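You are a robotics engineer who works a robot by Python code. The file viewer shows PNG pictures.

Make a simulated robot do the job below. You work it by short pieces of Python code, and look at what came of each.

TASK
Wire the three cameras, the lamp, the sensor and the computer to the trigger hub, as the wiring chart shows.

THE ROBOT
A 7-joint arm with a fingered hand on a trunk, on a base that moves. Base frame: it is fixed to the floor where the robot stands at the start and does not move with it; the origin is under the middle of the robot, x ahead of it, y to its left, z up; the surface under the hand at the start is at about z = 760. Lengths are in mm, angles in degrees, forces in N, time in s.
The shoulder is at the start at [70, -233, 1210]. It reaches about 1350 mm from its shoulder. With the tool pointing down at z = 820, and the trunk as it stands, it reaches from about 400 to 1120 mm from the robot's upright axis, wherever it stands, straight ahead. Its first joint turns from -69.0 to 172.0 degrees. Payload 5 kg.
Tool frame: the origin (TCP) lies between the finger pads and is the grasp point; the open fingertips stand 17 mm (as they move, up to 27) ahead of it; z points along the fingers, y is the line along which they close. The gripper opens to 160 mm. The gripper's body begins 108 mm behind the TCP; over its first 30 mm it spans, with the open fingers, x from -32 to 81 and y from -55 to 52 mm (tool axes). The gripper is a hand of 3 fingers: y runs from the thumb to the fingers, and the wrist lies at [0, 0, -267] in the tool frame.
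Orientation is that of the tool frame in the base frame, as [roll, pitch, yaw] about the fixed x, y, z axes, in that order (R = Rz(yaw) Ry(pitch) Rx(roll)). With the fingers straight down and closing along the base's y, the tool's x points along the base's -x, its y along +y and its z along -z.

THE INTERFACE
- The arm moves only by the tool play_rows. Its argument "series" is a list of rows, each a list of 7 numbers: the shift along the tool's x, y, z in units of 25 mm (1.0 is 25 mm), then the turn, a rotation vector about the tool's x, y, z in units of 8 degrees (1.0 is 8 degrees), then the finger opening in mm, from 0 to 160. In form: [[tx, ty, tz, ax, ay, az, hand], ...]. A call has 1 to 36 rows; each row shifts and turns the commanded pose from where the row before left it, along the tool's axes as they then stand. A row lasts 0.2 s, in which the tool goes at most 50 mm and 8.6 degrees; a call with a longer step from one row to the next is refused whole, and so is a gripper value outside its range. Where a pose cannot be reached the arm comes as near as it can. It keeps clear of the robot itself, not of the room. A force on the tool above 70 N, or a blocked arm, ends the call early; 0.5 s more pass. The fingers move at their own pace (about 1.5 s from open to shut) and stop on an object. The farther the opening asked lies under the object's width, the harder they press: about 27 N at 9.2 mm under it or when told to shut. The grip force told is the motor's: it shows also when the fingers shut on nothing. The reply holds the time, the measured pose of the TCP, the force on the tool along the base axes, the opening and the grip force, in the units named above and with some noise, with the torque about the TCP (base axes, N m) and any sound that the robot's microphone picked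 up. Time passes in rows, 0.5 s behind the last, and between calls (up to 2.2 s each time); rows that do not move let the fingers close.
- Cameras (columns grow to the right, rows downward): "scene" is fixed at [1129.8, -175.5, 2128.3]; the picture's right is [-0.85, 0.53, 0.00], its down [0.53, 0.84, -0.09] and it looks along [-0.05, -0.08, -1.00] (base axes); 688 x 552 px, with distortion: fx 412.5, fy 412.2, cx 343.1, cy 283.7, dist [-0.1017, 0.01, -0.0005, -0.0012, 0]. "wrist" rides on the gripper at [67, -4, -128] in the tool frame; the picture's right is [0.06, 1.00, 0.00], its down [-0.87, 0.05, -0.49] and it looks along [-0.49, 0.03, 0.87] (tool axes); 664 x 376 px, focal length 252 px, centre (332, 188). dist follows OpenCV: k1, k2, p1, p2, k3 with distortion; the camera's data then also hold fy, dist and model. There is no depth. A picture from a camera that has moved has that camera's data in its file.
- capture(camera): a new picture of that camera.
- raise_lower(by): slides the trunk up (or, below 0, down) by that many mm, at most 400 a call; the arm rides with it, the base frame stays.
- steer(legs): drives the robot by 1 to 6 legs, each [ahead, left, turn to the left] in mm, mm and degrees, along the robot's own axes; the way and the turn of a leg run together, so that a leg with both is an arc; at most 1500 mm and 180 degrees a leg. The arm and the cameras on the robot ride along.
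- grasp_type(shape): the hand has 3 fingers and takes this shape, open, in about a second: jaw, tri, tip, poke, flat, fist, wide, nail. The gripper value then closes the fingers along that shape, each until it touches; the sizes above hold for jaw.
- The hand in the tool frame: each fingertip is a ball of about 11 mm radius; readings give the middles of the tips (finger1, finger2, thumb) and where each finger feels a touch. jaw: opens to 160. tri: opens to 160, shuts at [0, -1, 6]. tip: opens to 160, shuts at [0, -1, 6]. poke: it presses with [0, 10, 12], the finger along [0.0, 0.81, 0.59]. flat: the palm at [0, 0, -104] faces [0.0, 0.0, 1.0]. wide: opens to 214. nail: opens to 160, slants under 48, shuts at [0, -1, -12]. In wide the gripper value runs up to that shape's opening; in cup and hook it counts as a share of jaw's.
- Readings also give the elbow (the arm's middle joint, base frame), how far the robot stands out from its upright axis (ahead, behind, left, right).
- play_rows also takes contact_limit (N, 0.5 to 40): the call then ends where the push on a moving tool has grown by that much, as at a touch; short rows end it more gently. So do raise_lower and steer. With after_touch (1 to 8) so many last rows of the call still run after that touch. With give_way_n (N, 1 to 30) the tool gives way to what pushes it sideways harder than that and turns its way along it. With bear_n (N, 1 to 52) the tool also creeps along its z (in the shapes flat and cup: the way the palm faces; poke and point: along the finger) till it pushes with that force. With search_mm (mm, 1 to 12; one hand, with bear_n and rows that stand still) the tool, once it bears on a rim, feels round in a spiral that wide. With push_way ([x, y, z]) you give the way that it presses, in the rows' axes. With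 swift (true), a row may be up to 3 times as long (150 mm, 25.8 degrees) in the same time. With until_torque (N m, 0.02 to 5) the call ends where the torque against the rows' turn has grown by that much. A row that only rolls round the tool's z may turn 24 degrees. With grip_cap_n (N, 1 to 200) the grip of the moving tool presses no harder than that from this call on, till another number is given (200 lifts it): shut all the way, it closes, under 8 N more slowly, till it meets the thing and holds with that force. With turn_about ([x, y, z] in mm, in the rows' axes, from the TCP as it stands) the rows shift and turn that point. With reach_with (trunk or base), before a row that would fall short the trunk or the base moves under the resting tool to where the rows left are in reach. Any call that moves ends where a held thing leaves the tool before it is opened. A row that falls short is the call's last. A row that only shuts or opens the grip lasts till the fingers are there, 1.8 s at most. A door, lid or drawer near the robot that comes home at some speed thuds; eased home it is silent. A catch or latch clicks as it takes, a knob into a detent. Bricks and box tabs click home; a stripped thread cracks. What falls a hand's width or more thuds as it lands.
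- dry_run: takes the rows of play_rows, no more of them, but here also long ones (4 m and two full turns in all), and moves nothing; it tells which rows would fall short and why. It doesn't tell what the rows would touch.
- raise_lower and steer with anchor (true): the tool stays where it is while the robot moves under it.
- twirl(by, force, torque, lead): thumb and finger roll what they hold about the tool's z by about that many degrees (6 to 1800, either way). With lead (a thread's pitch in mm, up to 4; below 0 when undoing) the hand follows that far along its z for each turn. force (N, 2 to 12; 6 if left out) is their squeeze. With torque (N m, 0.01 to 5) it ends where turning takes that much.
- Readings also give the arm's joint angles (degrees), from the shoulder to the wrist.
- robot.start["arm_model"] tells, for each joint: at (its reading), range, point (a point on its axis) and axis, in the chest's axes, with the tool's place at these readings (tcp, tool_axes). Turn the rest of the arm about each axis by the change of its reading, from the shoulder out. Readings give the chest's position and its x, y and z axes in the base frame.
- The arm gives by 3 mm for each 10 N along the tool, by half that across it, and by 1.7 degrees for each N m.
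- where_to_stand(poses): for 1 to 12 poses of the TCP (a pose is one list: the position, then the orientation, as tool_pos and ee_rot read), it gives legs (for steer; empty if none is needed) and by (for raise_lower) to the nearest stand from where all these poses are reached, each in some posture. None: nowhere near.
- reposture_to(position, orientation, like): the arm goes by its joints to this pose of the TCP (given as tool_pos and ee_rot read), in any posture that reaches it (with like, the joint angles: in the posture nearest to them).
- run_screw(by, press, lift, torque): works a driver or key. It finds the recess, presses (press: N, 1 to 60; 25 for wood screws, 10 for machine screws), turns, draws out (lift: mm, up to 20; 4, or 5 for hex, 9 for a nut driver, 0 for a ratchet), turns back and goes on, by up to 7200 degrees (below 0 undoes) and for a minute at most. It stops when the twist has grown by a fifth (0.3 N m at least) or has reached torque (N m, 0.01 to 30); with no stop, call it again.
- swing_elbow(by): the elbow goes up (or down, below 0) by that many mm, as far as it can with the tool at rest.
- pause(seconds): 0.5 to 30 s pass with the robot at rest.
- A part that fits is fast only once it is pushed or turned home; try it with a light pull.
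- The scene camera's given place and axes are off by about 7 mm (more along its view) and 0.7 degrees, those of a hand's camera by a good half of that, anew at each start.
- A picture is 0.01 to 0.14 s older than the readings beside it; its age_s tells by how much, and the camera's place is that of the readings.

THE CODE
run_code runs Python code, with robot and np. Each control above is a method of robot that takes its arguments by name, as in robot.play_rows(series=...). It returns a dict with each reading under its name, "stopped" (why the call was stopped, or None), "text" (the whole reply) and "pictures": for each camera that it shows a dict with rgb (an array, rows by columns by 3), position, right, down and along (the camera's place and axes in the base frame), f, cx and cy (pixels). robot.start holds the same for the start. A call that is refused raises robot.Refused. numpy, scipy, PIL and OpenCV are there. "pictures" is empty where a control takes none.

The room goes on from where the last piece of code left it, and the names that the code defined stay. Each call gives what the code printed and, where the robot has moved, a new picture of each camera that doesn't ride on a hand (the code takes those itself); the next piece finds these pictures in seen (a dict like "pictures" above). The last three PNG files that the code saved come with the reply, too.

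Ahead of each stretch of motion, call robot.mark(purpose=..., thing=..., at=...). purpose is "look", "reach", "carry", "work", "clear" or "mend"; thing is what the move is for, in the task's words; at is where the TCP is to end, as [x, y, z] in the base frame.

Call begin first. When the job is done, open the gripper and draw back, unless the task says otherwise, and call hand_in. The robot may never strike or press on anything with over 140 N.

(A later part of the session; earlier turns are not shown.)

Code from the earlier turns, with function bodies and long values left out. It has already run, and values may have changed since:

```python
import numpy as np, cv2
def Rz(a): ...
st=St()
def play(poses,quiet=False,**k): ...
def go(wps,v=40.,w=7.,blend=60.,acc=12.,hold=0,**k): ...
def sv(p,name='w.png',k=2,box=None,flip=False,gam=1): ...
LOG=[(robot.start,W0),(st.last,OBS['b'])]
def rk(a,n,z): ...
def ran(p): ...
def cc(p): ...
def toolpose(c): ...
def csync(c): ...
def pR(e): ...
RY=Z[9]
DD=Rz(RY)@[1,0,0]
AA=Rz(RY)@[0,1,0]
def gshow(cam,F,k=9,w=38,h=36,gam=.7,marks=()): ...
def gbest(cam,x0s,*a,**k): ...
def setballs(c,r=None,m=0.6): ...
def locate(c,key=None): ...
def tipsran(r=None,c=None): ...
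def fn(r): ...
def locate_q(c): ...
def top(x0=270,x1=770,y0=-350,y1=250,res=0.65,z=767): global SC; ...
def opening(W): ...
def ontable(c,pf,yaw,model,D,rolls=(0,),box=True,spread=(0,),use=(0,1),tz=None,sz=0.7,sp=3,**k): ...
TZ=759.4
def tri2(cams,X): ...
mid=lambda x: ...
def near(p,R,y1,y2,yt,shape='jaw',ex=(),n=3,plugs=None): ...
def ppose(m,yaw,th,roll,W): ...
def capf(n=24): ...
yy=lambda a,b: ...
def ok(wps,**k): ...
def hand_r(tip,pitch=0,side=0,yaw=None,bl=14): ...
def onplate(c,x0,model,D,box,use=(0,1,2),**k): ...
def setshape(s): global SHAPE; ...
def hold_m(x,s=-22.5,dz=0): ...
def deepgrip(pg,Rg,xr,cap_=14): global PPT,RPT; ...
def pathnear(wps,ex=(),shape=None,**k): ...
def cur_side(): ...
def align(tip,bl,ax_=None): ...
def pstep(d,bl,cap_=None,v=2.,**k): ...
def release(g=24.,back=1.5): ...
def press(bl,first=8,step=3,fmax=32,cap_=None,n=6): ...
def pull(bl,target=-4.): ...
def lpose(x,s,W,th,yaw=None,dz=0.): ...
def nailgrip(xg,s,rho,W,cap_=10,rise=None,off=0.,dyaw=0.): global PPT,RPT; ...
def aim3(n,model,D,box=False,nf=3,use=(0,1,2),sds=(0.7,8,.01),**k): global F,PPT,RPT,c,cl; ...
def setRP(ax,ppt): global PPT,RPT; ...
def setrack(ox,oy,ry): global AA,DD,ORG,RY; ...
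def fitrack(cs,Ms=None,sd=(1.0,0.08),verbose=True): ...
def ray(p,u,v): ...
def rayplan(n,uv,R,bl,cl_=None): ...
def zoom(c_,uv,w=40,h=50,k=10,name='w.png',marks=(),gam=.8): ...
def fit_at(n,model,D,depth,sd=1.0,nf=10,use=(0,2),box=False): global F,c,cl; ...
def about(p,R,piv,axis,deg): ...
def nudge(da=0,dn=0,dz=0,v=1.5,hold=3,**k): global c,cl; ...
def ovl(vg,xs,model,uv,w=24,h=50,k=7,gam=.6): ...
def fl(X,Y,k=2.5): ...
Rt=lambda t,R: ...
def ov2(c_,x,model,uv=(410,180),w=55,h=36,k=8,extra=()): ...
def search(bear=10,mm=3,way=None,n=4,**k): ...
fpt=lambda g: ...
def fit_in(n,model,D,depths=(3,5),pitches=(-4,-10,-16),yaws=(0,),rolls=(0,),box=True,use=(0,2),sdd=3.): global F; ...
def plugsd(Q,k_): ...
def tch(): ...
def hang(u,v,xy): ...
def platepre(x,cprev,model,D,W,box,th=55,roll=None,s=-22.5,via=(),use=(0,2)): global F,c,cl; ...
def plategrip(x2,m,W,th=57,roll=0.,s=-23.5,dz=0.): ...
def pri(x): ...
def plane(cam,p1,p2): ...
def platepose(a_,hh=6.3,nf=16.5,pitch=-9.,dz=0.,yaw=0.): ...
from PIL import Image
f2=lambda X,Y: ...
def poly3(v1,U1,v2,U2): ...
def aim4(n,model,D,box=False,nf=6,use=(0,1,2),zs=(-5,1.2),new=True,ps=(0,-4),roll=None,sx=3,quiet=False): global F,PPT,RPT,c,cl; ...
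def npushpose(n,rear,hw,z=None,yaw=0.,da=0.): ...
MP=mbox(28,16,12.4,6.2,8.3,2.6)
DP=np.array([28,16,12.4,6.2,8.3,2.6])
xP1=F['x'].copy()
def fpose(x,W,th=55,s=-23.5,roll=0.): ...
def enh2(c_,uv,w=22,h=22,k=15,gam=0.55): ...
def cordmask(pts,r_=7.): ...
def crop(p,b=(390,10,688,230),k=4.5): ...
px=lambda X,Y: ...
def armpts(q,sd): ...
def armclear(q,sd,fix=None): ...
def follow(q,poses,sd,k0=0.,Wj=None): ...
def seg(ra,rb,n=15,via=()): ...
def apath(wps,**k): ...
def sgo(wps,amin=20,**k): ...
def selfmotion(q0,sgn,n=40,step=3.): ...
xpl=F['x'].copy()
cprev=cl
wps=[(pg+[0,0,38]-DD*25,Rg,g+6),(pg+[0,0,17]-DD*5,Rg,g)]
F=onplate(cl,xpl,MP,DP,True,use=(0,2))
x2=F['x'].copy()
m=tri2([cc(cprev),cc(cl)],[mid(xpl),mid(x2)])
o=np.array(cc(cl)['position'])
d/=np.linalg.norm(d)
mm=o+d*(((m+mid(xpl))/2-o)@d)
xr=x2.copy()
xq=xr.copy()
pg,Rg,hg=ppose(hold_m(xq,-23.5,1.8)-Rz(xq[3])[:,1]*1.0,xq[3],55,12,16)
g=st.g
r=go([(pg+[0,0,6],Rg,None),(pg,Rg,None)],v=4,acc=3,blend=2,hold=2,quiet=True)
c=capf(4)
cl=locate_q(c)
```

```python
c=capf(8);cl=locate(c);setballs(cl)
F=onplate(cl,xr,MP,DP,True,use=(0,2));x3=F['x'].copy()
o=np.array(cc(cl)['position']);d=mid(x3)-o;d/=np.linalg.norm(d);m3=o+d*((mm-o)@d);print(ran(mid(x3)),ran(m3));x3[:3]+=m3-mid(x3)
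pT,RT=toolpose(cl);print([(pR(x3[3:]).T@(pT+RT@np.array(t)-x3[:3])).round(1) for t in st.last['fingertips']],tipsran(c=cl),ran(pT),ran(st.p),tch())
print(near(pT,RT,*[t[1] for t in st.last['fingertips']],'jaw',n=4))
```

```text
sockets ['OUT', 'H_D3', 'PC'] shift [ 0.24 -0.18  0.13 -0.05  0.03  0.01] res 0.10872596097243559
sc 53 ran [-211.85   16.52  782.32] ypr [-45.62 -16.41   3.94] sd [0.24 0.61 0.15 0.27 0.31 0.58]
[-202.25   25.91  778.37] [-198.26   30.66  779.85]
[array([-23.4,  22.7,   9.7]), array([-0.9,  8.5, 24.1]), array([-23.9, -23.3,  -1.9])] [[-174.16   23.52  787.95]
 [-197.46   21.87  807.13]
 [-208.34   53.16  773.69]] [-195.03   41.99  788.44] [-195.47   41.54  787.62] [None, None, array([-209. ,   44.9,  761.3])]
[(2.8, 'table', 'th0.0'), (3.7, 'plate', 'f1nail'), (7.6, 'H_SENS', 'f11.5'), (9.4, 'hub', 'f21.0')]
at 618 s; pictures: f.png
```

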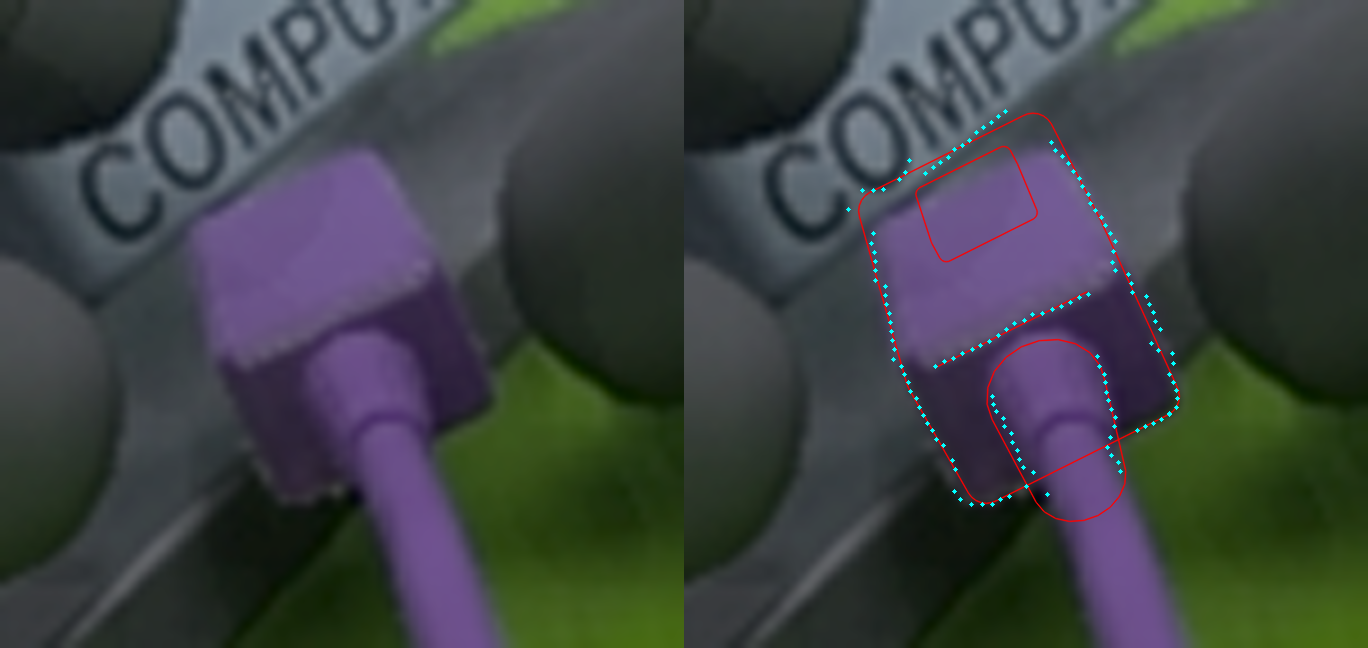

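```python
x3=xr.copy();x3[5]=5
ps=[]
for out,dy,dz,ro,g in ((1.0,7,1.5,11,22),(2.5,10,1.0,9,17),(4.5,13,0.6,6,14.5)):
    xq=x3.copy();xq[3]+=dy;mm_=hold_m(x3,-24,dz)-Rz(x3[3])[:,1]*out
    pg,Rg,hg=ppose(mm_,xq[3],55,ro,16);ps.append((pg,Rg,g))
    print(near(pg,Rg,g/2+10.5,g/2+10.5,-g/2-11,'jaw',n=3),[ran(pg+Rg@t).round(1) for t in ([15,g/2+10.5,6.3],[0,-g/2-11,4.8])],[(pR(x3[3:]).T@(pg+Rg@t-x3[:3])).round(1) for t in ([15,g/2+10.5,6.3],[0,-g/2-11,4.8])])
print(near(pg,Rg,16,5,-15.5,'jaw',n=3),ran(hold_m(x3,-24)),np.hypot(15,14.5+21.5))
```

```text
[(1.4, 'plate', 'f1nail'), (2.2, 'table', 'th0.0'), (6.7, 'H_SENS', 'f11.75')] [array([-174.6,   24.3,  785.5]), array([-208.4,   52.9,  773.1])] [array([-24.8,  21.5,   6. ]), array([-23.4, -23.7,  -2.9])]
[(0.4, 'plate', 'f1nail'), (3.7, 'table', 'th0.0'), (8.0, 'H_SENS', 'f11.75')] [array([-176.2,   27.7,  783. ]), array([-209. ,   51.5,  774.6])] [array([-26.4,  17.7,   4. ]), array([-21.7, -23. ,  -1.7])]
[(1.3, 'plate', 'f10.0'), (4.8, 'table', 'thnail'), (9.0, 'H_SENS', 'f11.75')] [array([-177.8,   30.6,  781. ]), array([-210.5,   51.3,  775.9])] [array([-27.7,  14.4,   2.4]), array([-20.4, -23.8,  -0.6])]
[(1.5, 'plate', 'f10.0'), (6.1, 'table', 'thnail'), (9.5, 'H_SENS', 'f11.75')] [-190.83   37.52  777.91] 39.0
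at 618 s; pictures: none, as the robot has not moved
```

```python
ps=[]
for out,dy,dz,ro,g in ((1.5,7,1.8,11,21),(3.0,9,1.3,9,17),(4.8,11,0.8,6.5,15)):
    mm_=hold_m(x3,-23.3,dz)-Rz(x3[3])[:,1]*out;pg,Rg,hg=ppose(mm_,x3[3]+dy,55,ro,16);ps.append((pg,Rg,g))
csync(cl);st.p=st.p-[0,0,1.2]
r=play([ps[0],ps[0],ps[1],ps[1],ps[2],ps[2],ps[2]],quiet=True);print(fn(r),r.get('touch'),r['fingertips'])
c=capf(6);cl=locate_q(c);print(tipsran(c=cl));zoom(c,f2(655,430),w=45,h=40,k=10,name='z.png');
```

```text
time_s: 620.0
tool_pos: [550.8, -219.3, 788.9]
ee_rot: [139.4, 42.4, 75.1]
wrist_force: [-0.4, 1.2, 4.3]
moment: [0.05, -0.1, -0.03]
width: 15.9
finger_force: 0.1
shape: jaw
fingertips: [[15.4, 19.1, 6.7], [-14.7, 17.5, 5.9], [0.4, -19.3, 4.1]]
touch: [[20.9, 16.8, 19.5], -, -]
joint angles: [17.2, 25.9, -33.2, 73.0, 49.7, -56.5, -16.7]
elbow: [-58.4, -127.2, 1050.5]
joints allow a turn about the tool's z of: [160.0, -320.0]
trunk travel left (down, up): [-922.0, 18.0]
robot x, y, heading: [-311.2, 326.2, -0.1]
stands out: [905.0, 280.0, 280.0, 577.0]
chest position: [-304.6, 321.7, 1532.3]
chest axes: [[1.0, 0.001, -0.0033], [-0.001, 1.0, 0.0038], [0.0033, -0.0038, 1.0]]
stopped in row 6: the held thing left the tool; the commanded pose is now the measured one
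[0.9  0.89 4.3 ] [[20.9, 16.8, 19.5], None, None] [[15.4, 19.1, 6.7], [-14.7, 17.5, 5.9], [0.4, -19.3, 4.1]]
[[-176.61   27.83  784.54]
 [-199.06   25.02  804.47]
 [-208.84   52.7   777.57]]
at 620 s; pictures: scene, z.png
```

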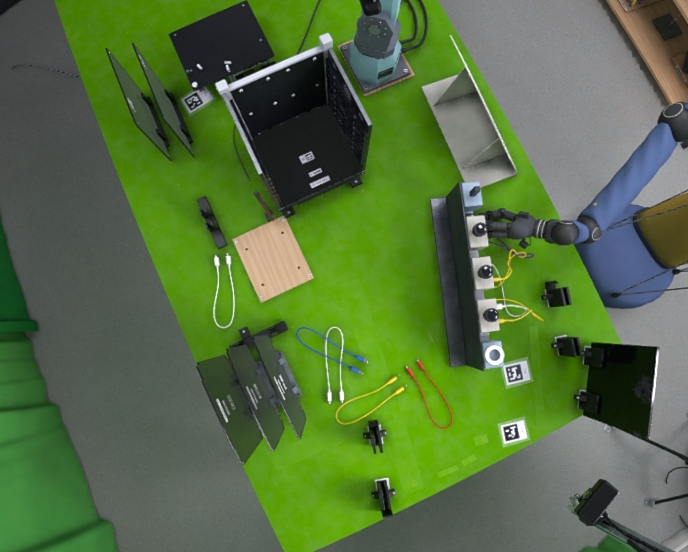

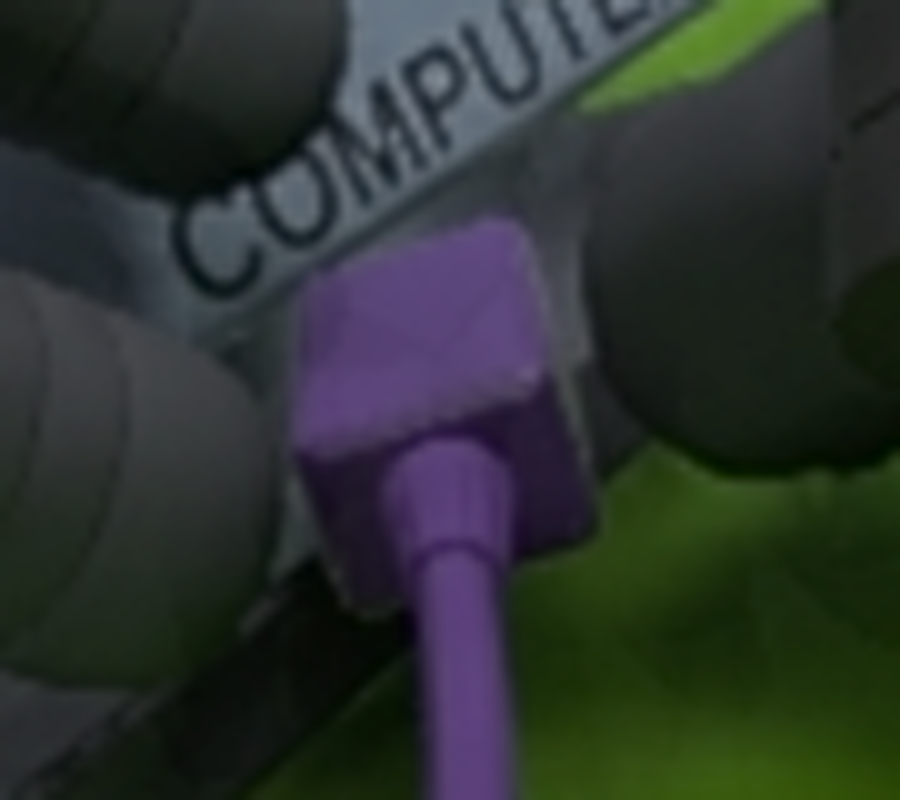

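```python
csync(cl);rt=-Rz(x3[3]+8)[:,1]
r=go([(st.p+rt*6.0-DD*0.8+[0,0,0.2],None,None)],v=2,acc=2,hold=2,quiet=True);print(fn(r),r.get('touch'),r['fingertips'])
c=capf(6);cl=locate_q(c);pT,RT=toolpose(cl);print(tipsran(c=cl),ran(pT+RT@[20.9,16.8,19.5]));zoom(c,f2(655,430),w=45,h=40,k=10,name='z.png');
```

```text
[0.13 0.22 0.4 ] None [[14.7, 18.1, 6.1], [-14.7, 17.5, 5.9], [0.4, -19.3, 4.1]]
[[-182.35   33.21  783.46]
 [-203.93   29.33  803.06]
 [-213.75   57.06  776.23]] [-183.55   25.08  771.13]
at 622 s; pictures: scene, z.png
```

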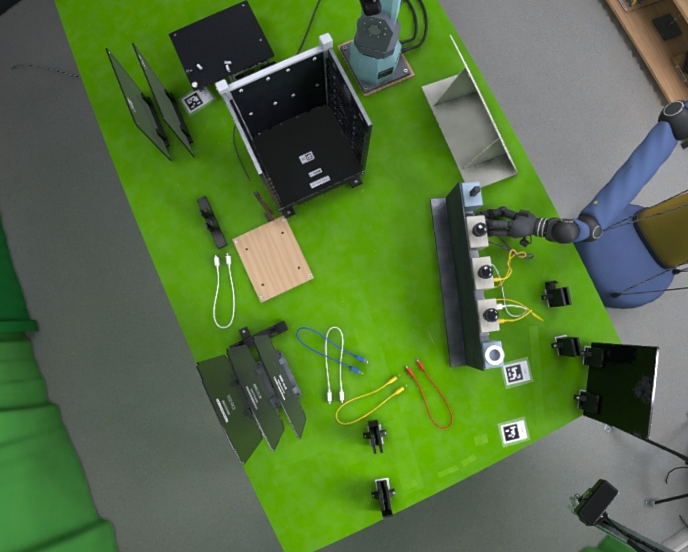

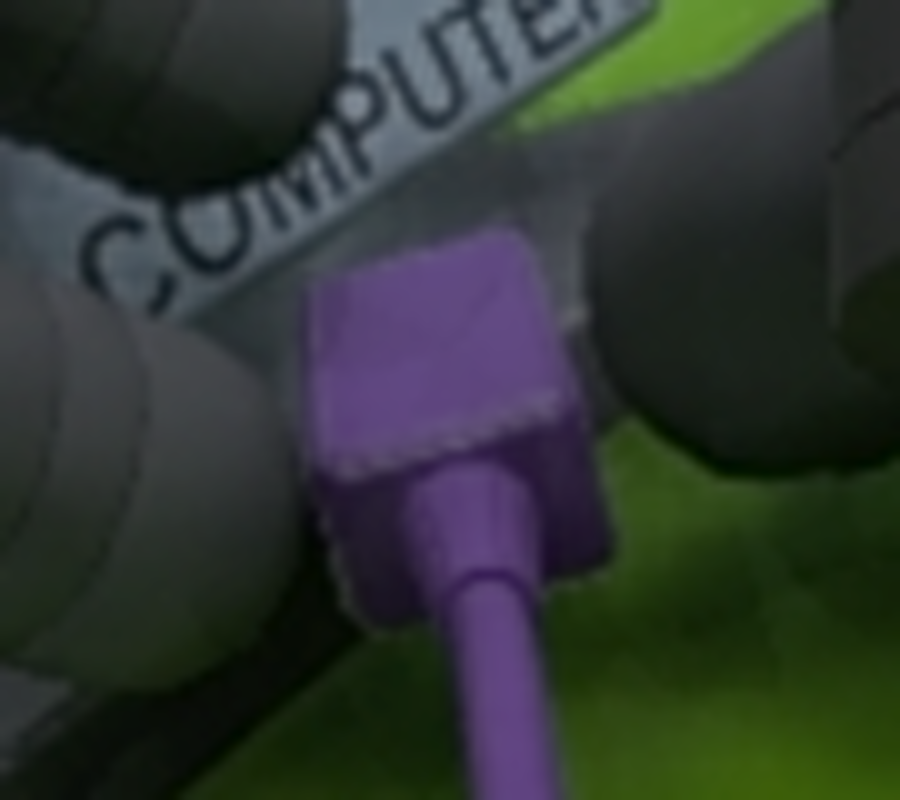

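```python
c=capf(10);cl=locate(c);LOG.append((st.last,c));vg=cc(cl);setballs(cl);pT,RT=toolpose(cl)
def relfit(cl,r_,x0s,model,D,pri=None,box=True,**k):
    vg=cc(cl);setballs(cl,r_);pT,RT=toolpose(cl)
    F=gbest(vg,x0s,model,D,pri or (lambda x:[0.]),box=box,rngs=(4,3,2,1.5,1.2),use=(0,2),**k);x=F['x']
    print('sc %.0f'%F['sc'],ran(x[:3]),x[3:]-[RY,0,0],F['sd'],'balls',[(pR(x[3:]).T@(pT+RT@np.array(t)-x[:3])).round(1).tolist() for t in r_['fingertips']]);return F
o,d=ray(vg,*(np.array(f2(655,430))+[45-47.0,40-51.5]));x0s=[]
for rng in (143,149,155):
    for pit in (-12,-18):
        R_=pR([RY-40,pit,5]);x0s.append(np.r_[o+d*rng+R_@[28,0,0],RY-40,pit,5])
F=relfit(cl,st.last,x0s,MP,DP);x4=F['x'].copy();Image.fromarray(gshow(vg,F)).save('f.png')
rA,cA=[(a,b) for a,b in LOG if abs(a['time_s']-574.8)<.2][-1]
FA=relfit(cA,rA,[np.r_[xP1[:3]+[0,-2,-4.6],-132.6,46,-29]],MP,DP)
```

```text
sockets ['OUT'] shift [ 0.91  0.35 -0.44 -0.01  0.02 -0.01] res 0.011283257575826157
sc 65 [-219.12   19.5   776.84] [-47.13 -14.19   7.82] [0.32 0.69 0.16 0.29 0.28 0.63] balls [[-33.5, 16.9, 13.1], [-10.8, 7.2, 29.1], [-28.7, -22.8, 9.8]]
sc 63 [-96.36 160.18 763.57] [-105.17   47.88  -29.36] [0.58 0.47 0.88 0.66 0.23 0.66] balls [[-26.0, 25.4, 3.3], [-12.6, 11.5, 25.6], [-29.1, -24.4, -3.0]]
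at 622 s; pictures: f.png
```

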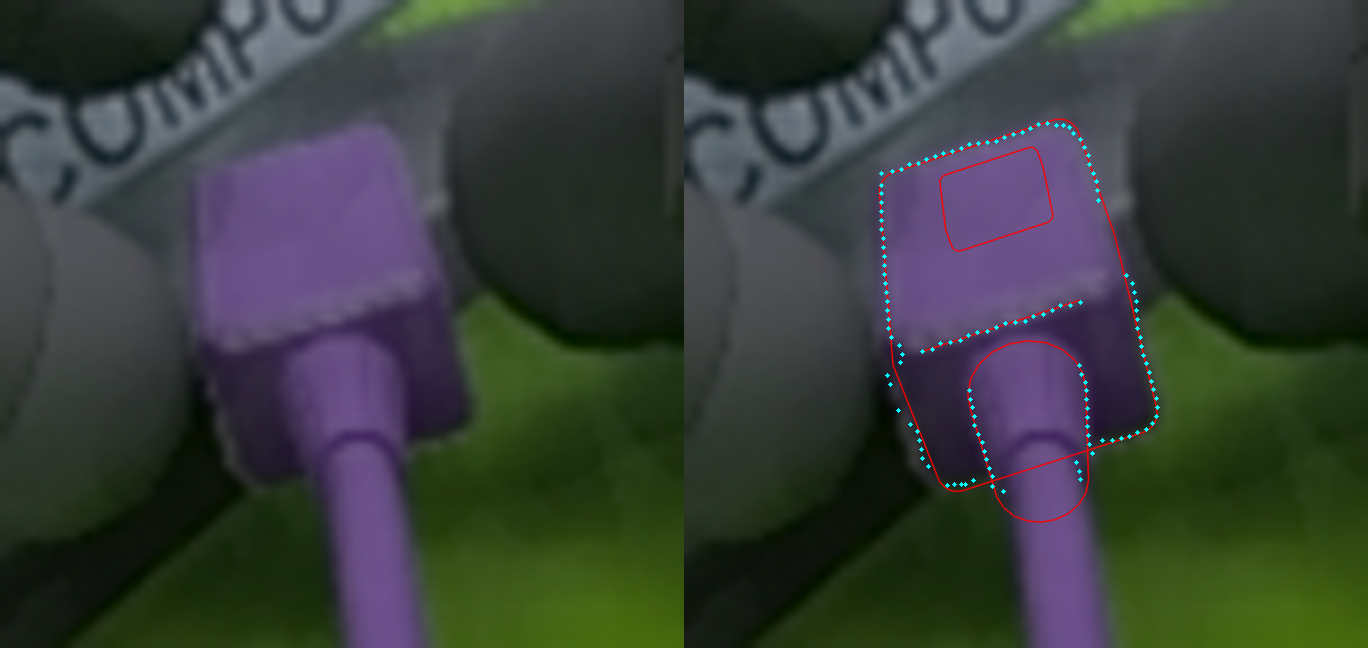

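```python
csync(cl)
u_=Rz(RY-47)[:,0];rt=-Rz(RY-47)[:,1];f1=st.p+st.R@[15,18.3,6.3]
for th in (55,47):
  for zf,ro in ((774.5,-2),(776,1),(777,3)):
    for out in (2.6,4):
        pg,Rg,hg=ppose([0,0,0],RY-41,th,ro,16);tgt=f1+u_*2.5+rt*out;tgt[2]=zf;pg=tgt-Rg@[15,18.3,6.3]
        print(th,zf,ro,out,near(pg,Rg,18.3,18.3,-19,'jaw',n=3),ran(pg+Rg@[20.9,16.8,19.5]).round(1),ran(pg+Rg@[6.7,-19.3,17.9]).round(1),ran(pg+Rg@[0,-19,4.8]).round(1))
```

```text
55 774.5 -2 2.6 [(0.2, 'plate', 'f10.25'), (1.7, 'H_SENS', 'f12.0'), (2.7, 'table', 'thnail')] [-189.6   26.9  762. ] [-218.2   53.1  761.7] [-215.6   60.1  774.4]
55 774.5 -2 4 [(1.1, 'plate', 'f10.25'), (2.7, 'table', 'thnail'), (2.8, 'H_SENS', 'f12.0')] [-190.5   27.9  762. ] [-219.2   54.1  761.7] [-216.5   61.1  774.4]
55 776 1 2.6 [(0.7, 'plate', 'f10.0'), (2.3, 'table', 'thnail'), (5.1, 'H_SENS', 'f12.0')] [-189.1   26.4  763.6] [-217.7   52.6  761.3] [-215.5   60.1  773.8]
55 776 1 4 [(1.6, 'plate', 'f10.0'), (2.3, 'table', 'thnail'), (6.2, 'H_SENS', 'f12.0')] [-190.1   27.4  763.6] [-218.6   53.6  761.3] [-216.5   61.1  773.8]
55 777 3 2.6 [(1.0, 'plate', 'f10.0'), (2.0, 'table', 'thnail'), (7.5, 'H_SENS', 'f12.0')] [-188.8   26.1  764.7] [-217.3   52.3  761. ] [-215.4   60.   773.4]
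55 777 3 4 [(2.0, 'plate', 'f10.0'), (2.0, 'table', 'thnail'), (8.5, 'H_SENS', 'f12.0')] [-189.7   27.2  764.7] [-218.2   53.3  761. ] [-216.4   61.   773.4]
47 774.5 -2 2.6 [(0.0, 'plate', 'f10.25'), (1.8, 'table', 'thnail'), (3.1, 'H_SENS', 'f12.0')] [-188.4   28.2  761.1] [-216.9   54.6  761. ] [-215.4   60.3  774.5]
47 774.5 -2 4 [(0.8, 'plate', 'f10.25'), (1.8, 'table', 'thnail'), (4.3, 'H_SENS', 'f12.0')] [-189.4   29.3  761.1] [-217.9   55.6  761. ] [-216.4   61.3  774.5]
47 776 1 2.6 [(0.7, 'plate', 'f10.0'), (1.4, 'table', 'thnail'), (6.9, 'H_SENS', 'f12.0')] [-187.9   27.8  762.7] [-216.3   54.1  760.5] [-215.4   60.2  773.9]
47 776 1 4 [(1.4, 'table', 'thnail'), (1.6, 'plate', 'f10.0'), (8.1, 'H_SENS', 'f12.0')] [-188.9   28.8  762.7] [-217.3   55.1  760.5] [-216.3   61.3  773.9]
47 777 3 2.6 [(1.0, 'plate', 'f10.0'), (1.2, 'table', 'thnail'), (9.5, 'H_SENS', 'f12.0')] [-187.6   27.5  763.8] [-215.9   53.8  760.3] [-215.3   60.2  773.5]
47 777 3 4 [(1.2, 'table', 'thnail'), (2.0, 'plate', 'f10.0'), (10.7, 'H_SENS', 'f12.0')] [-188.5   28.5  763.8] [-216.9   54.8  760.3] [-216.3   61.2  773.5]
at 622 s; pictures: none, as the robot has not moved
```

```python
pg,Rg,hg=ppose([0,0,0],RY-41,55,-0.5,16);tgt=f1+u_*2.5+rt*3.0;tgt[2]=775.3;pg=tgt-Rg@[15,18.3,6.3]
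r=go([((st.p+pg)/2+rt*1.2,None,None),(pg,Rg,None)],v=2.5,w=2.5,acc=2,blend=2,hold=2,quiet=True);print(fn(r),r.get('touch'),r['fingertips'])
c=capf(8);cl=locate_q(c);LOG.append((st.last,c));vg=cc(cl);print(tipsran(c=cl))
x0=x4.copy();x0[:3]+=rt*3
F=relfit(cl,st.last,[x0,x0+[0,0,-1.5,0,0,0],x0+[0,0,-2,0,-3,0],x4],MP,DP);x5=F['x'].copy();Image.fromarray(gshow(vg,F,w=44,h=40,k=8)).save('f.png')
```

```text
[ 0.19 -0.27  1.15] [None, None, [6.7, -20.7, 19.7]] [[14.7, 18.1, 6.1], [-14.7, 17.5, 5.9], [0.3, -19.5, 5.2]]
[[-187.67   33.51  776.47]
 [-207.17   29.95  798.19]
 [-217.61   60.37  774.51]]
sc 40 [-215.5    36.91  783.62] [-62.   -19.76  -9.56] [0.3  1.17 0.13 0.74 0.41 0.7 ] balls [[-24.0, 15.7, 3.7], [1.1, 7.4, 16.6], [-11.7, -20.5, -9.0]]
at 623 s; pictures: scene, f.png
```

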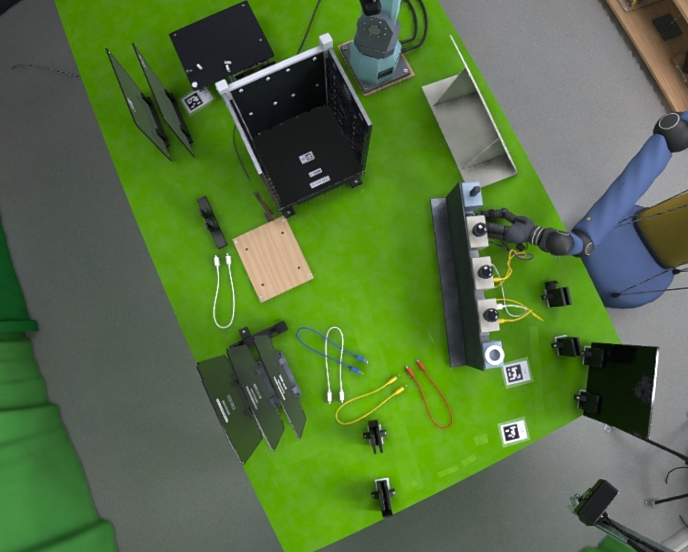

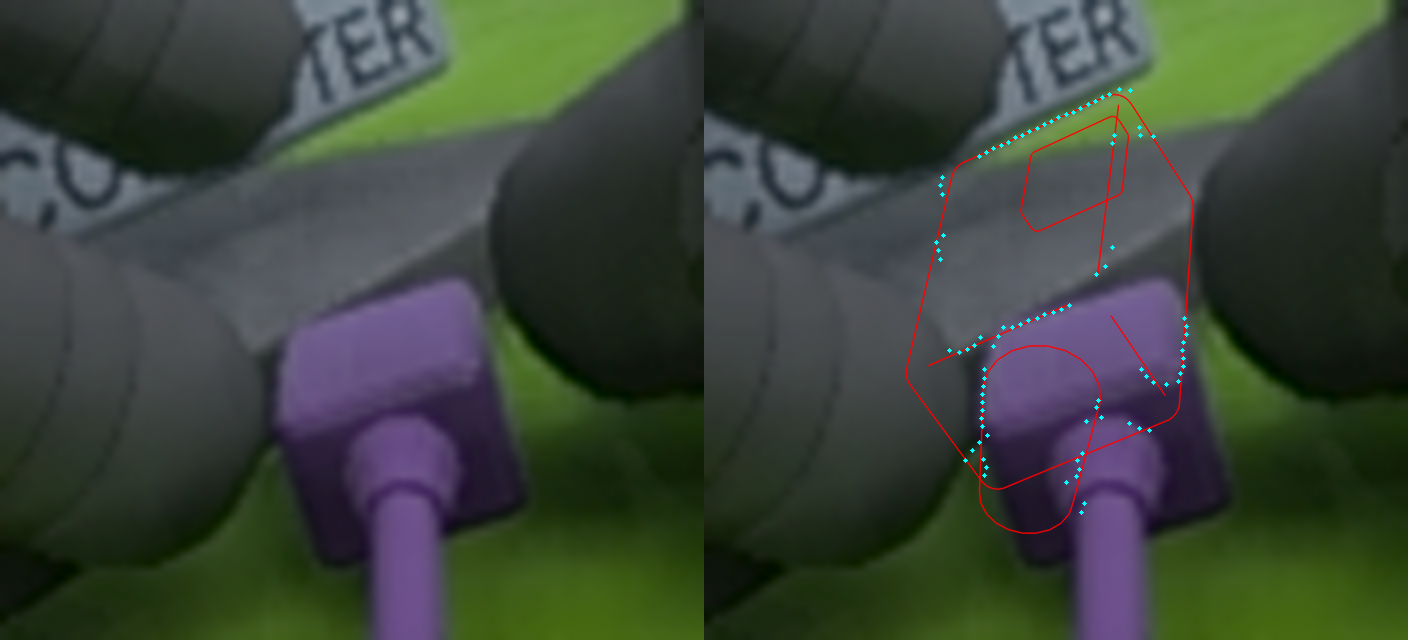

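```python
F=ontable(cl,rk(-222,29,766),RY-47,MP,DP,box=True,spread=(-3,0,3),use=(0,2),sz=0.3,sp=1);x6=F['x'].copy()
pT,RT=toolpose(cl);print([(pR(x6[3:]).T@(pT+RT@np.array(t)-x6[:3])).round(1).tolist() for t in st.last['fingertips']],ran(hold_m(x6,-24)))
for s in (-22,-24):
    pg,Rg=lpose(x6,s,16,55,yaw=x6[3]+5,dz=2.0);print(near(pg,Rg,18.3,18.3,-19,'jaw',n=3),ran(pg+Rg@[15,18.3,6.3]).round(1),ran(pg+Rg@[0,-19,4.8]).round(1),ran(pg+Rg@[20.9,16.8,19.5]).round(1),ran(pg+Rg@[6.7,-19.3,19]).round(1))
top(330,680,-330,100,0.45)
```

```text
sc 66 [ 552.14 -247.45  766.3   -76.77   -0.37   -0.18] sd [0.18 0.6  0.14 0.24 0.23 0.53] ran [-220.13   28.9   766.3 ]
[[-27.9, 17.2, 10.4], [-10.4, 7.4, 32.0], [-22.0, -22.6, 8.3]] [-201.67   44.23  766.15]
[(-5.0, 'plate', 'f10.25'), (-2.1, 'H_SENS', 'f12.0'), (2.1, 'table', 'thnail')] [-189.5   28.7  772.5] [-217.2   57.8  774. ] [-194.2   23.1  760. ] [-221.4   50.7  760.6]
[(-4.0, 'plate', 'f10.25'), (-3.0, 'H_SENS', 'f12.0'), (2.1, 'table', 'thnail')] [-187.9   30.   772.5] [-215.7   59.1  774. ] [-192.7   24.3  760. ] [-219.9   52.   760.6]
at 623 s; pictures: f.png, o.png
```

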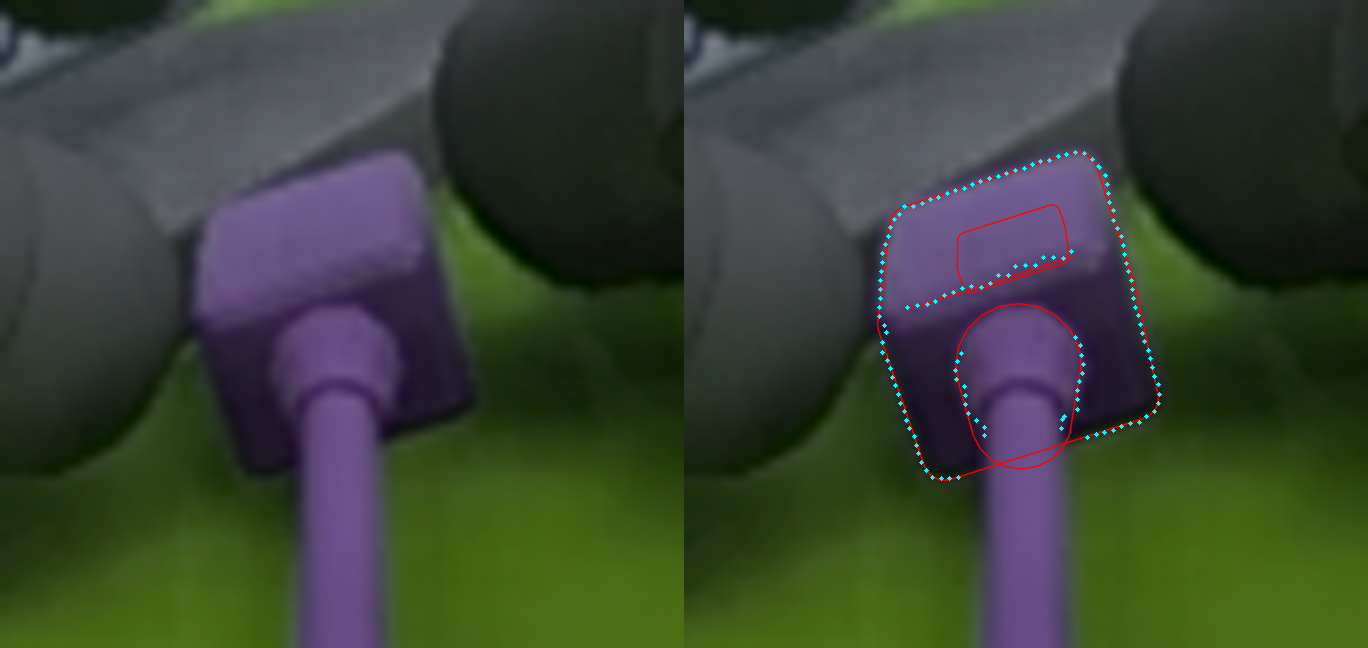

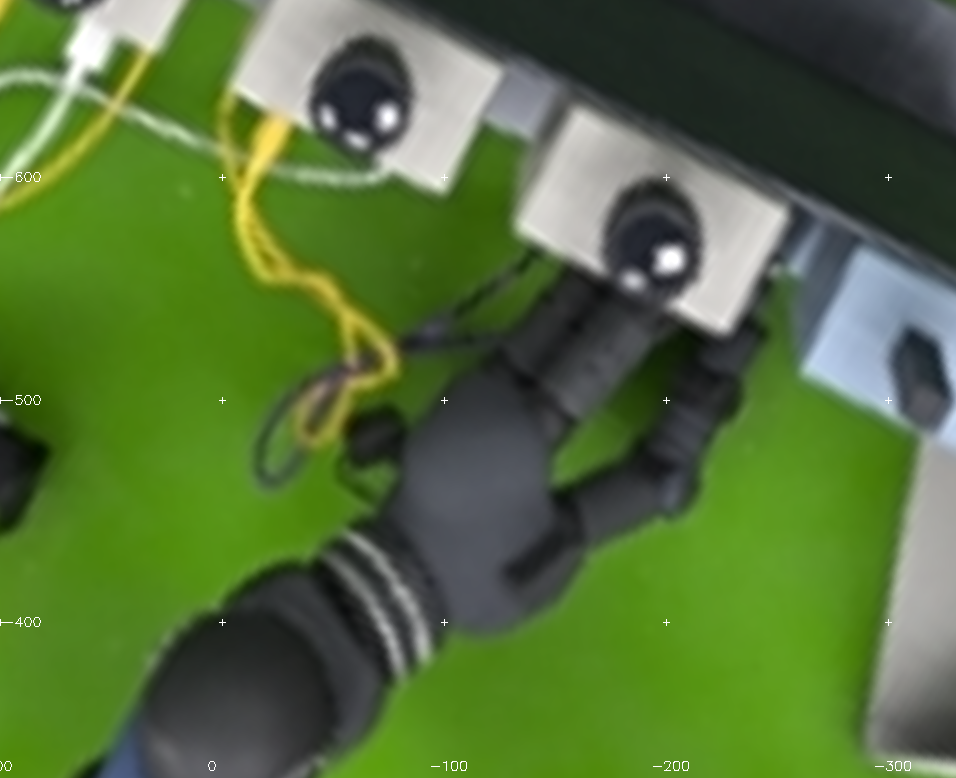

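```python
robot.mark(purpose='mend',thing='purple lead plug: lay its cord straight and rest its nose on the plate again',at=rk(-208,40,785).round().tolist())
r=play([(st.p,st.R,0.)],grip_cap_n=4,quiet=True);print(fn(r),r['finger_force'],r['fingertips'],r.get('touch'))
def lp(a_,n_,yaw,dz=2.0,s=-24):
    x=np.r_[rk(a_,n_,TZ+6.2)-Rz(RY+yaw)@[s,0,0],RY+yaw,0,0];p,R=lpose(x,s,16,55,dz=dz);return p,R,0.
wps=[(st.p-DD*7-AA*3,None,0.),lp(-210,66,-40,2.2)]
print(pathnear(wps,v=5,w=2,blend=4))
r=go(wps,v=5,w=2.5,acc=3,blend=4,hold=1,quiet=True);print(fn(r),r['finger_force'],r['fingertips'],r.get('touch'))
c=capf(4);cl=locate_q(c);zoom(c,f2(655,430),w=45,h=40,k=9,name='z.png');print(tipsran(c=cl))
```

```text
[-0.14  0.04  0.64] 2.5 [[15.1, 17.1, 6.1], [-14.4, 7.7, 6.2], [0.4, -16.9, 4.7]] [[13.2, 6.9, 6.2], None, [4.8, -7.2, 7.4]]
[('table', (2.2, 'f1nail')), ('plate', (5.1, 'f10.25')), ('H_SENS', (8.0, 'f12.0'))]
[ 0.22 -0.89  3.3 ] 3.6 [[14.0, 18.4, 6.8], [-15.0, 7.1, 5.6], [0.2, -14.9, 3.6]] [[17.8, 12.7, 13.9], None, [5.2, -6.4, 7.4]]
[[-195.55   50.98  773.04]
 [-219.38   55.21  792.65]
 [-221.77   75.79  775.62]]
at 626 s; pictures: scene, z.png
```

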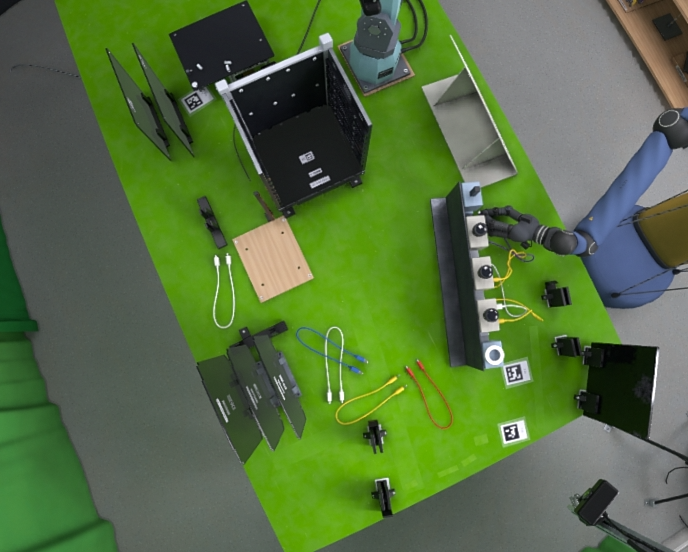

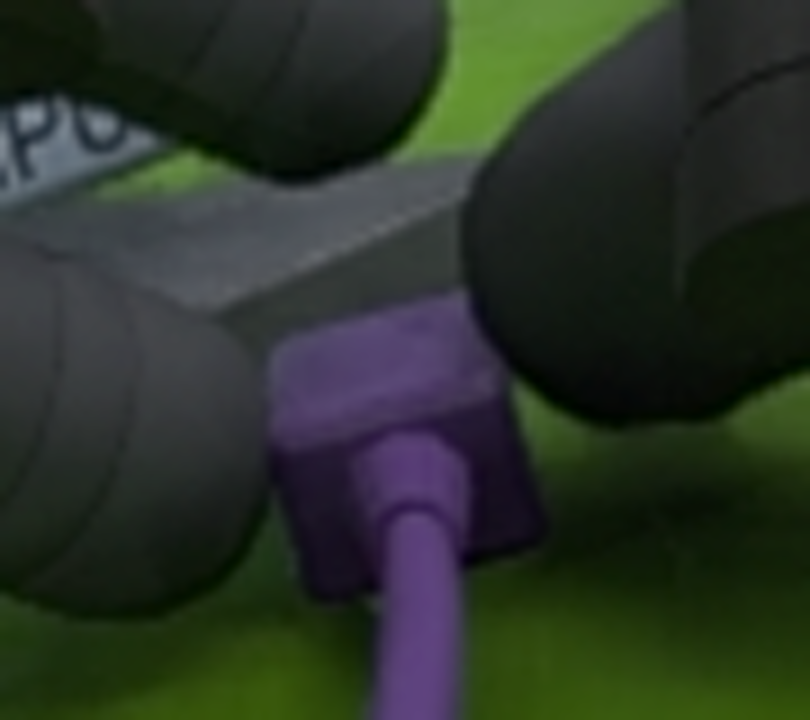

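```python
NF=np.array([5.5,-2.3,12.8]);NT=np.array([6.5,-1.2,14.2])
csync(cl)
def lp(a_,n_,yaw,dz=2.6,s=-24):
    x=np.r_[rk(a_,n_,TZ+6.2)-Rz(RY+yaw)@[s,0,0],RY+yaw,0,0];p,R=lpose(x,s,16,55,dz=dz);return p,R,0.
wps=[lp(-222,90,-32),lp(-236,130,-18),lp(-228,158,-4),lp(-212,135,6),lp(-207,66,5)]
print(pathnear(wps,v=14,w=4,blend=20),[ran(wps[-1][0]+wps[-1][1]@t).round(1) for t in ([15,17,6.3],[0,-16,4.8])])
r=sgo(wps,v=14,w=4,acc=4,blend=20,hold=1,quiet=True);print(fn(r),r['finger_force'],r['fingertips'],r.get('touch'))
c=capf(6);cl=locate(c);sv(c,'w.png',2,flip=True);print(tipsran(c=cl));top(330,680,-330,100,0.45)
```

```text
[('table', (3.3, 'f1nail')), ('plate', (24.7, 'f2nail')), ('H_SENS', (31.0, 'f12.0')), ('hub', (41.6, 'f2nail'))] [array([-188.5,   67.6,  774.5]), array([-224.6,   64.3,  775.6])]
20 clear (57, 'chart') | every row is in reach
arm ((72, 'holder1'), 19, array([  6.,  41., -28.,  86.,   9., -37., -11.]))
[0.04 0.13 0.4 ] 3.8 [[14.7, 16.1, 7.0], [-15.0, 7.1, 5.6], [0.2, -14.9, 3.6]] [[11.6, 7.3, 6.1], None, [6.2, -7.6, 7.3]]
sockets ['OUT', 'PC'] shift [ 0.74  0.19  0.17 -0.    0.01 -0.03] res 0.039927656324152856
[[-186.74   68.11  774.2 ]
 [-205.38   53.29  794.16]
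 [-221.     66.18  776.58]]
at 630 s; pictures: scene, w.png, o.png
```

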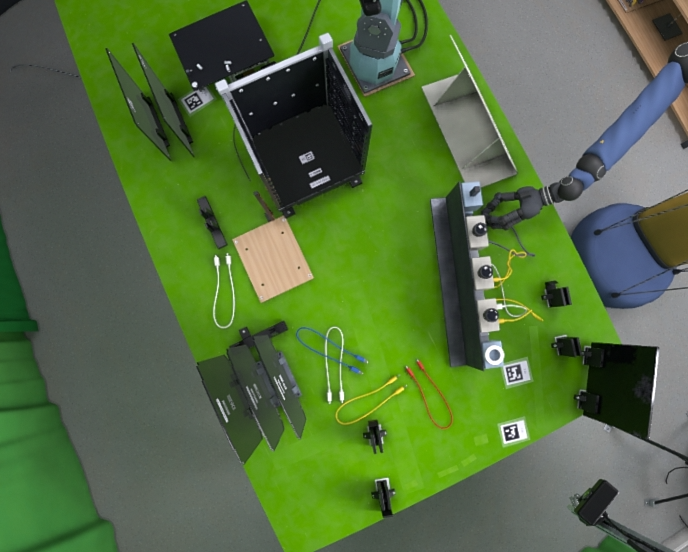

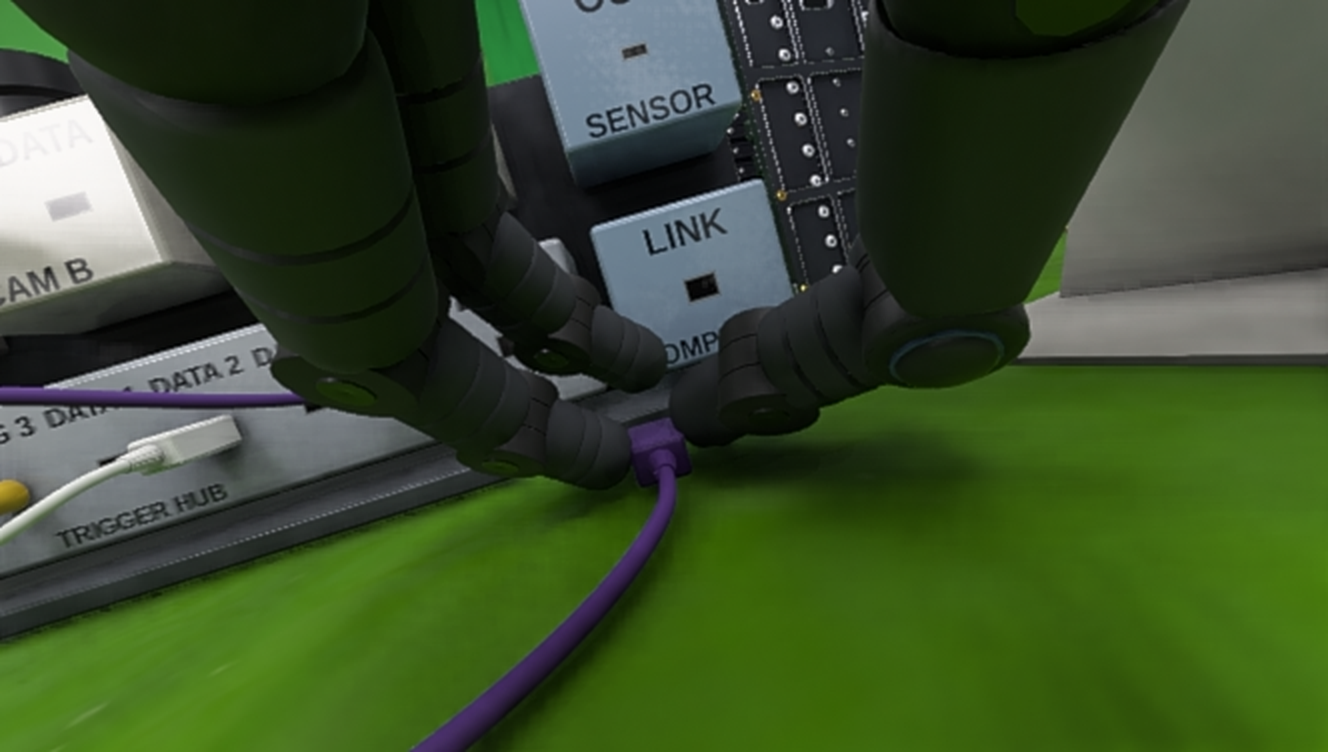

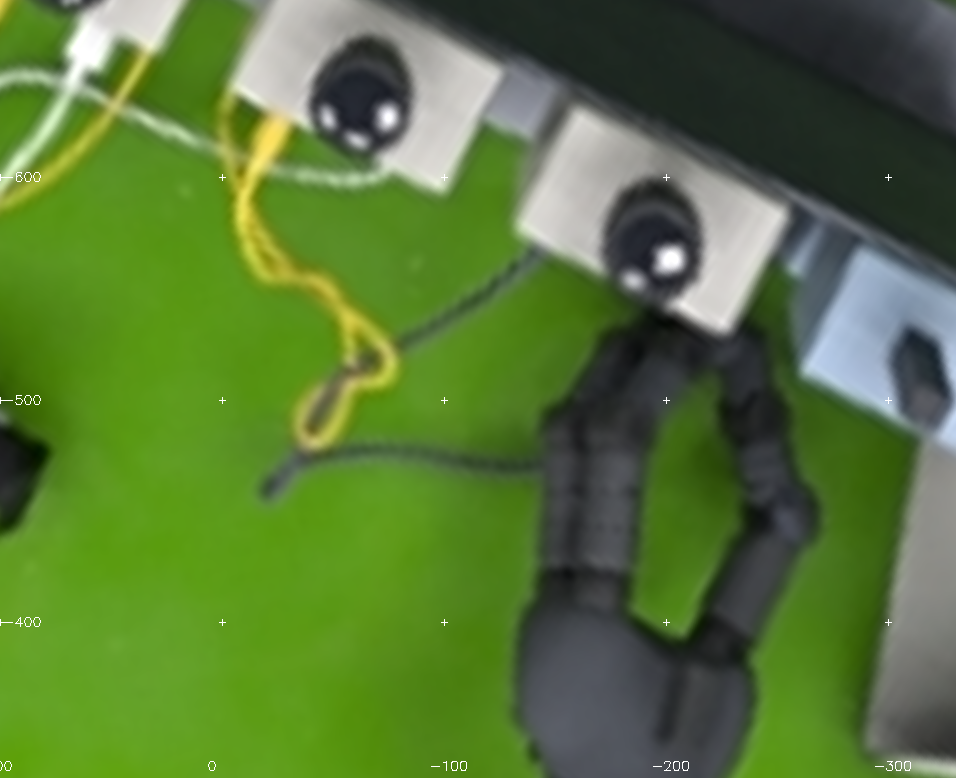

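```python
csync(cl);piv=st.p+st.R@[7.5,0,5.6]
p_,R_=about(st.p,st.R,piv,Rz(RY+5)[:,0],2.6);p_,R_=about(p_,R_,piv,[0,0,1],-6)
r=go([(p_-[0,0,2.0],R_,None)],v=2,w=3,acc=2,hold=2,quiet=True);print(fn(r),r['finger_force'],r['fingertips'],r.get('touch'))
c=capf(6);cl=locate(c);LOG.append((st.last,c));print(tipsran(c=cl))
F=ontable(cl,rk(-203,43,766),RY-6,MP,DP,box=True,spread=(-2,0,2),use=(0,2),sz=0.3,sp=1);x6=F['x'].copy()
pT,RT=toolpose(cl);print([(pR(x6[3:]).T@(pT+RT@np.array(t)-x6[:3])).round(1).tolist() for t in st.last['fingertips']],x6[3]-RY)
```

```text
[-0.54 -0.54  3.33] 3.9 [[14.7, 16.1, 7.0], [-15.0, 7.1, 5.6], [0.2, -14.9, 3.6]] [[11.3, 8.5, 6.3], None, [5.7, -8.6, 8.7]]
sockets ['OUT', 'PC'] shift [ 0.68  0.53  1.06 -0.    0.01  0.02] res 0.06048498154979143
[[-187.64   66.24  774.  ]
 [-208.57   53.49  793.08]
 [-221.98   67.97  774.93]]
sc 34 [ 547.4  -229.64  766.12  -32.24   -1.17   -0.07] sd [0.75 0.49 0.18 0.78 0.29 0.69] ran [-206.31   41.09  766.12]
[[-26.7, 16.0, 8.4], [-11.6, -3.5, 27.2], [-25.0, -18.3, 9.3]] -5.762956668267343
at 632 s; pictures: scene, f.png
```

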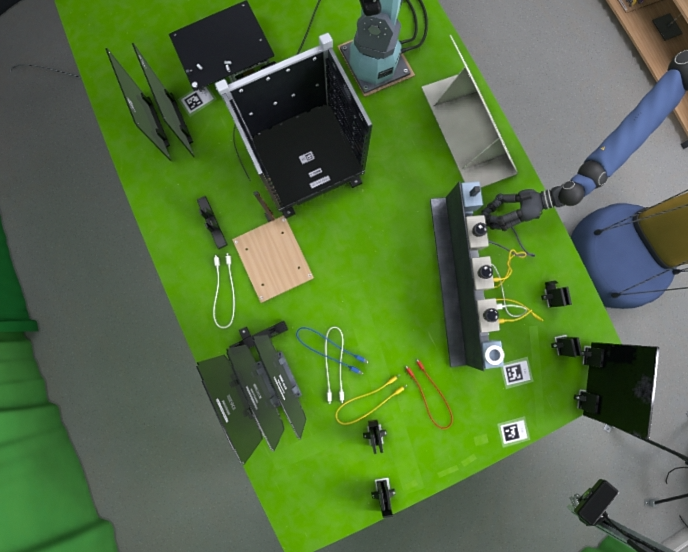

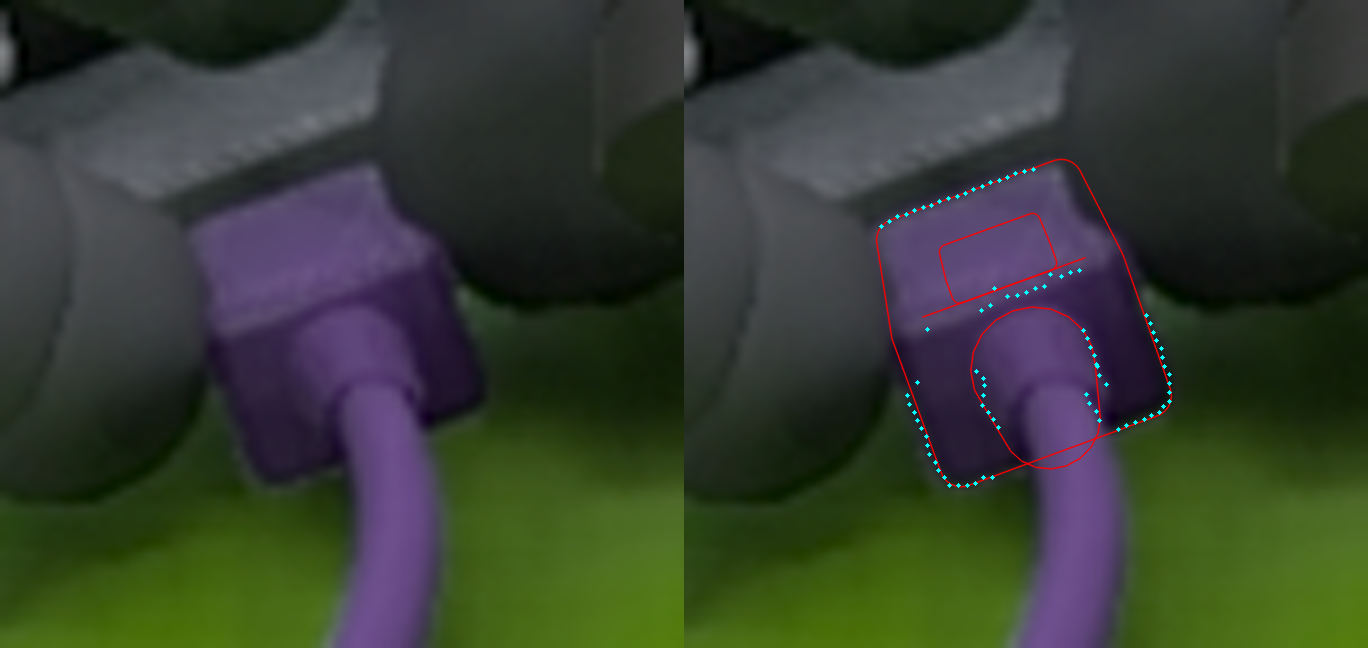

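```python
csync(cl);piv=st.p+st.R@[7.5,0,5.6]
p_,R_=about(st.p,st.R,piv,[0,0,1],-7);p_,R_=about(p_,R_,piv,-AA,4)
tg=p_+DD*26+AA*6
wps=[(st.p+[0,0,14],None,None),(tg+[0,0,18]-DD*8,R_,None),(tg+[0,0,16],R_,None),(tg+[0,0,11.5],R_,None)]
print(pathnear(wps,v=9,blend=5))
r=go(wps,v=9,w=4,acc=5,blend=5,hold=1,quiet=True);print(fn(r),r['finger_force'],r['fingertips'],r.get('touch'))
c=capf(3);cl=locate_q(c);LOG.append((st.last,c));print(tipsran(c=cl));zoom(c,f2(655,430),w=45,h=40,k=9,name='z.png');
```

```text
[('plate', (10.3, 'thnail')), ('table', (10.5, 'thnail')), ('hub', (19.3, 'f20.0'))]
[ 0.31 -0.4   0.3 ] 4.2 [[14.7, 16.1, 7.0], [-15.0, 7.1, 5.6], [0.2, -14.9, 3.6]] [[12.1, 7.1, 6.4], None, [5.8, -7.6, 6.4]]
[[-181.93   39.15  784.98]
 [-204.34   30.3   804.59]
 [-215.81   45.06  785.37]]
at 633 s; pictures: scene, z.png
```

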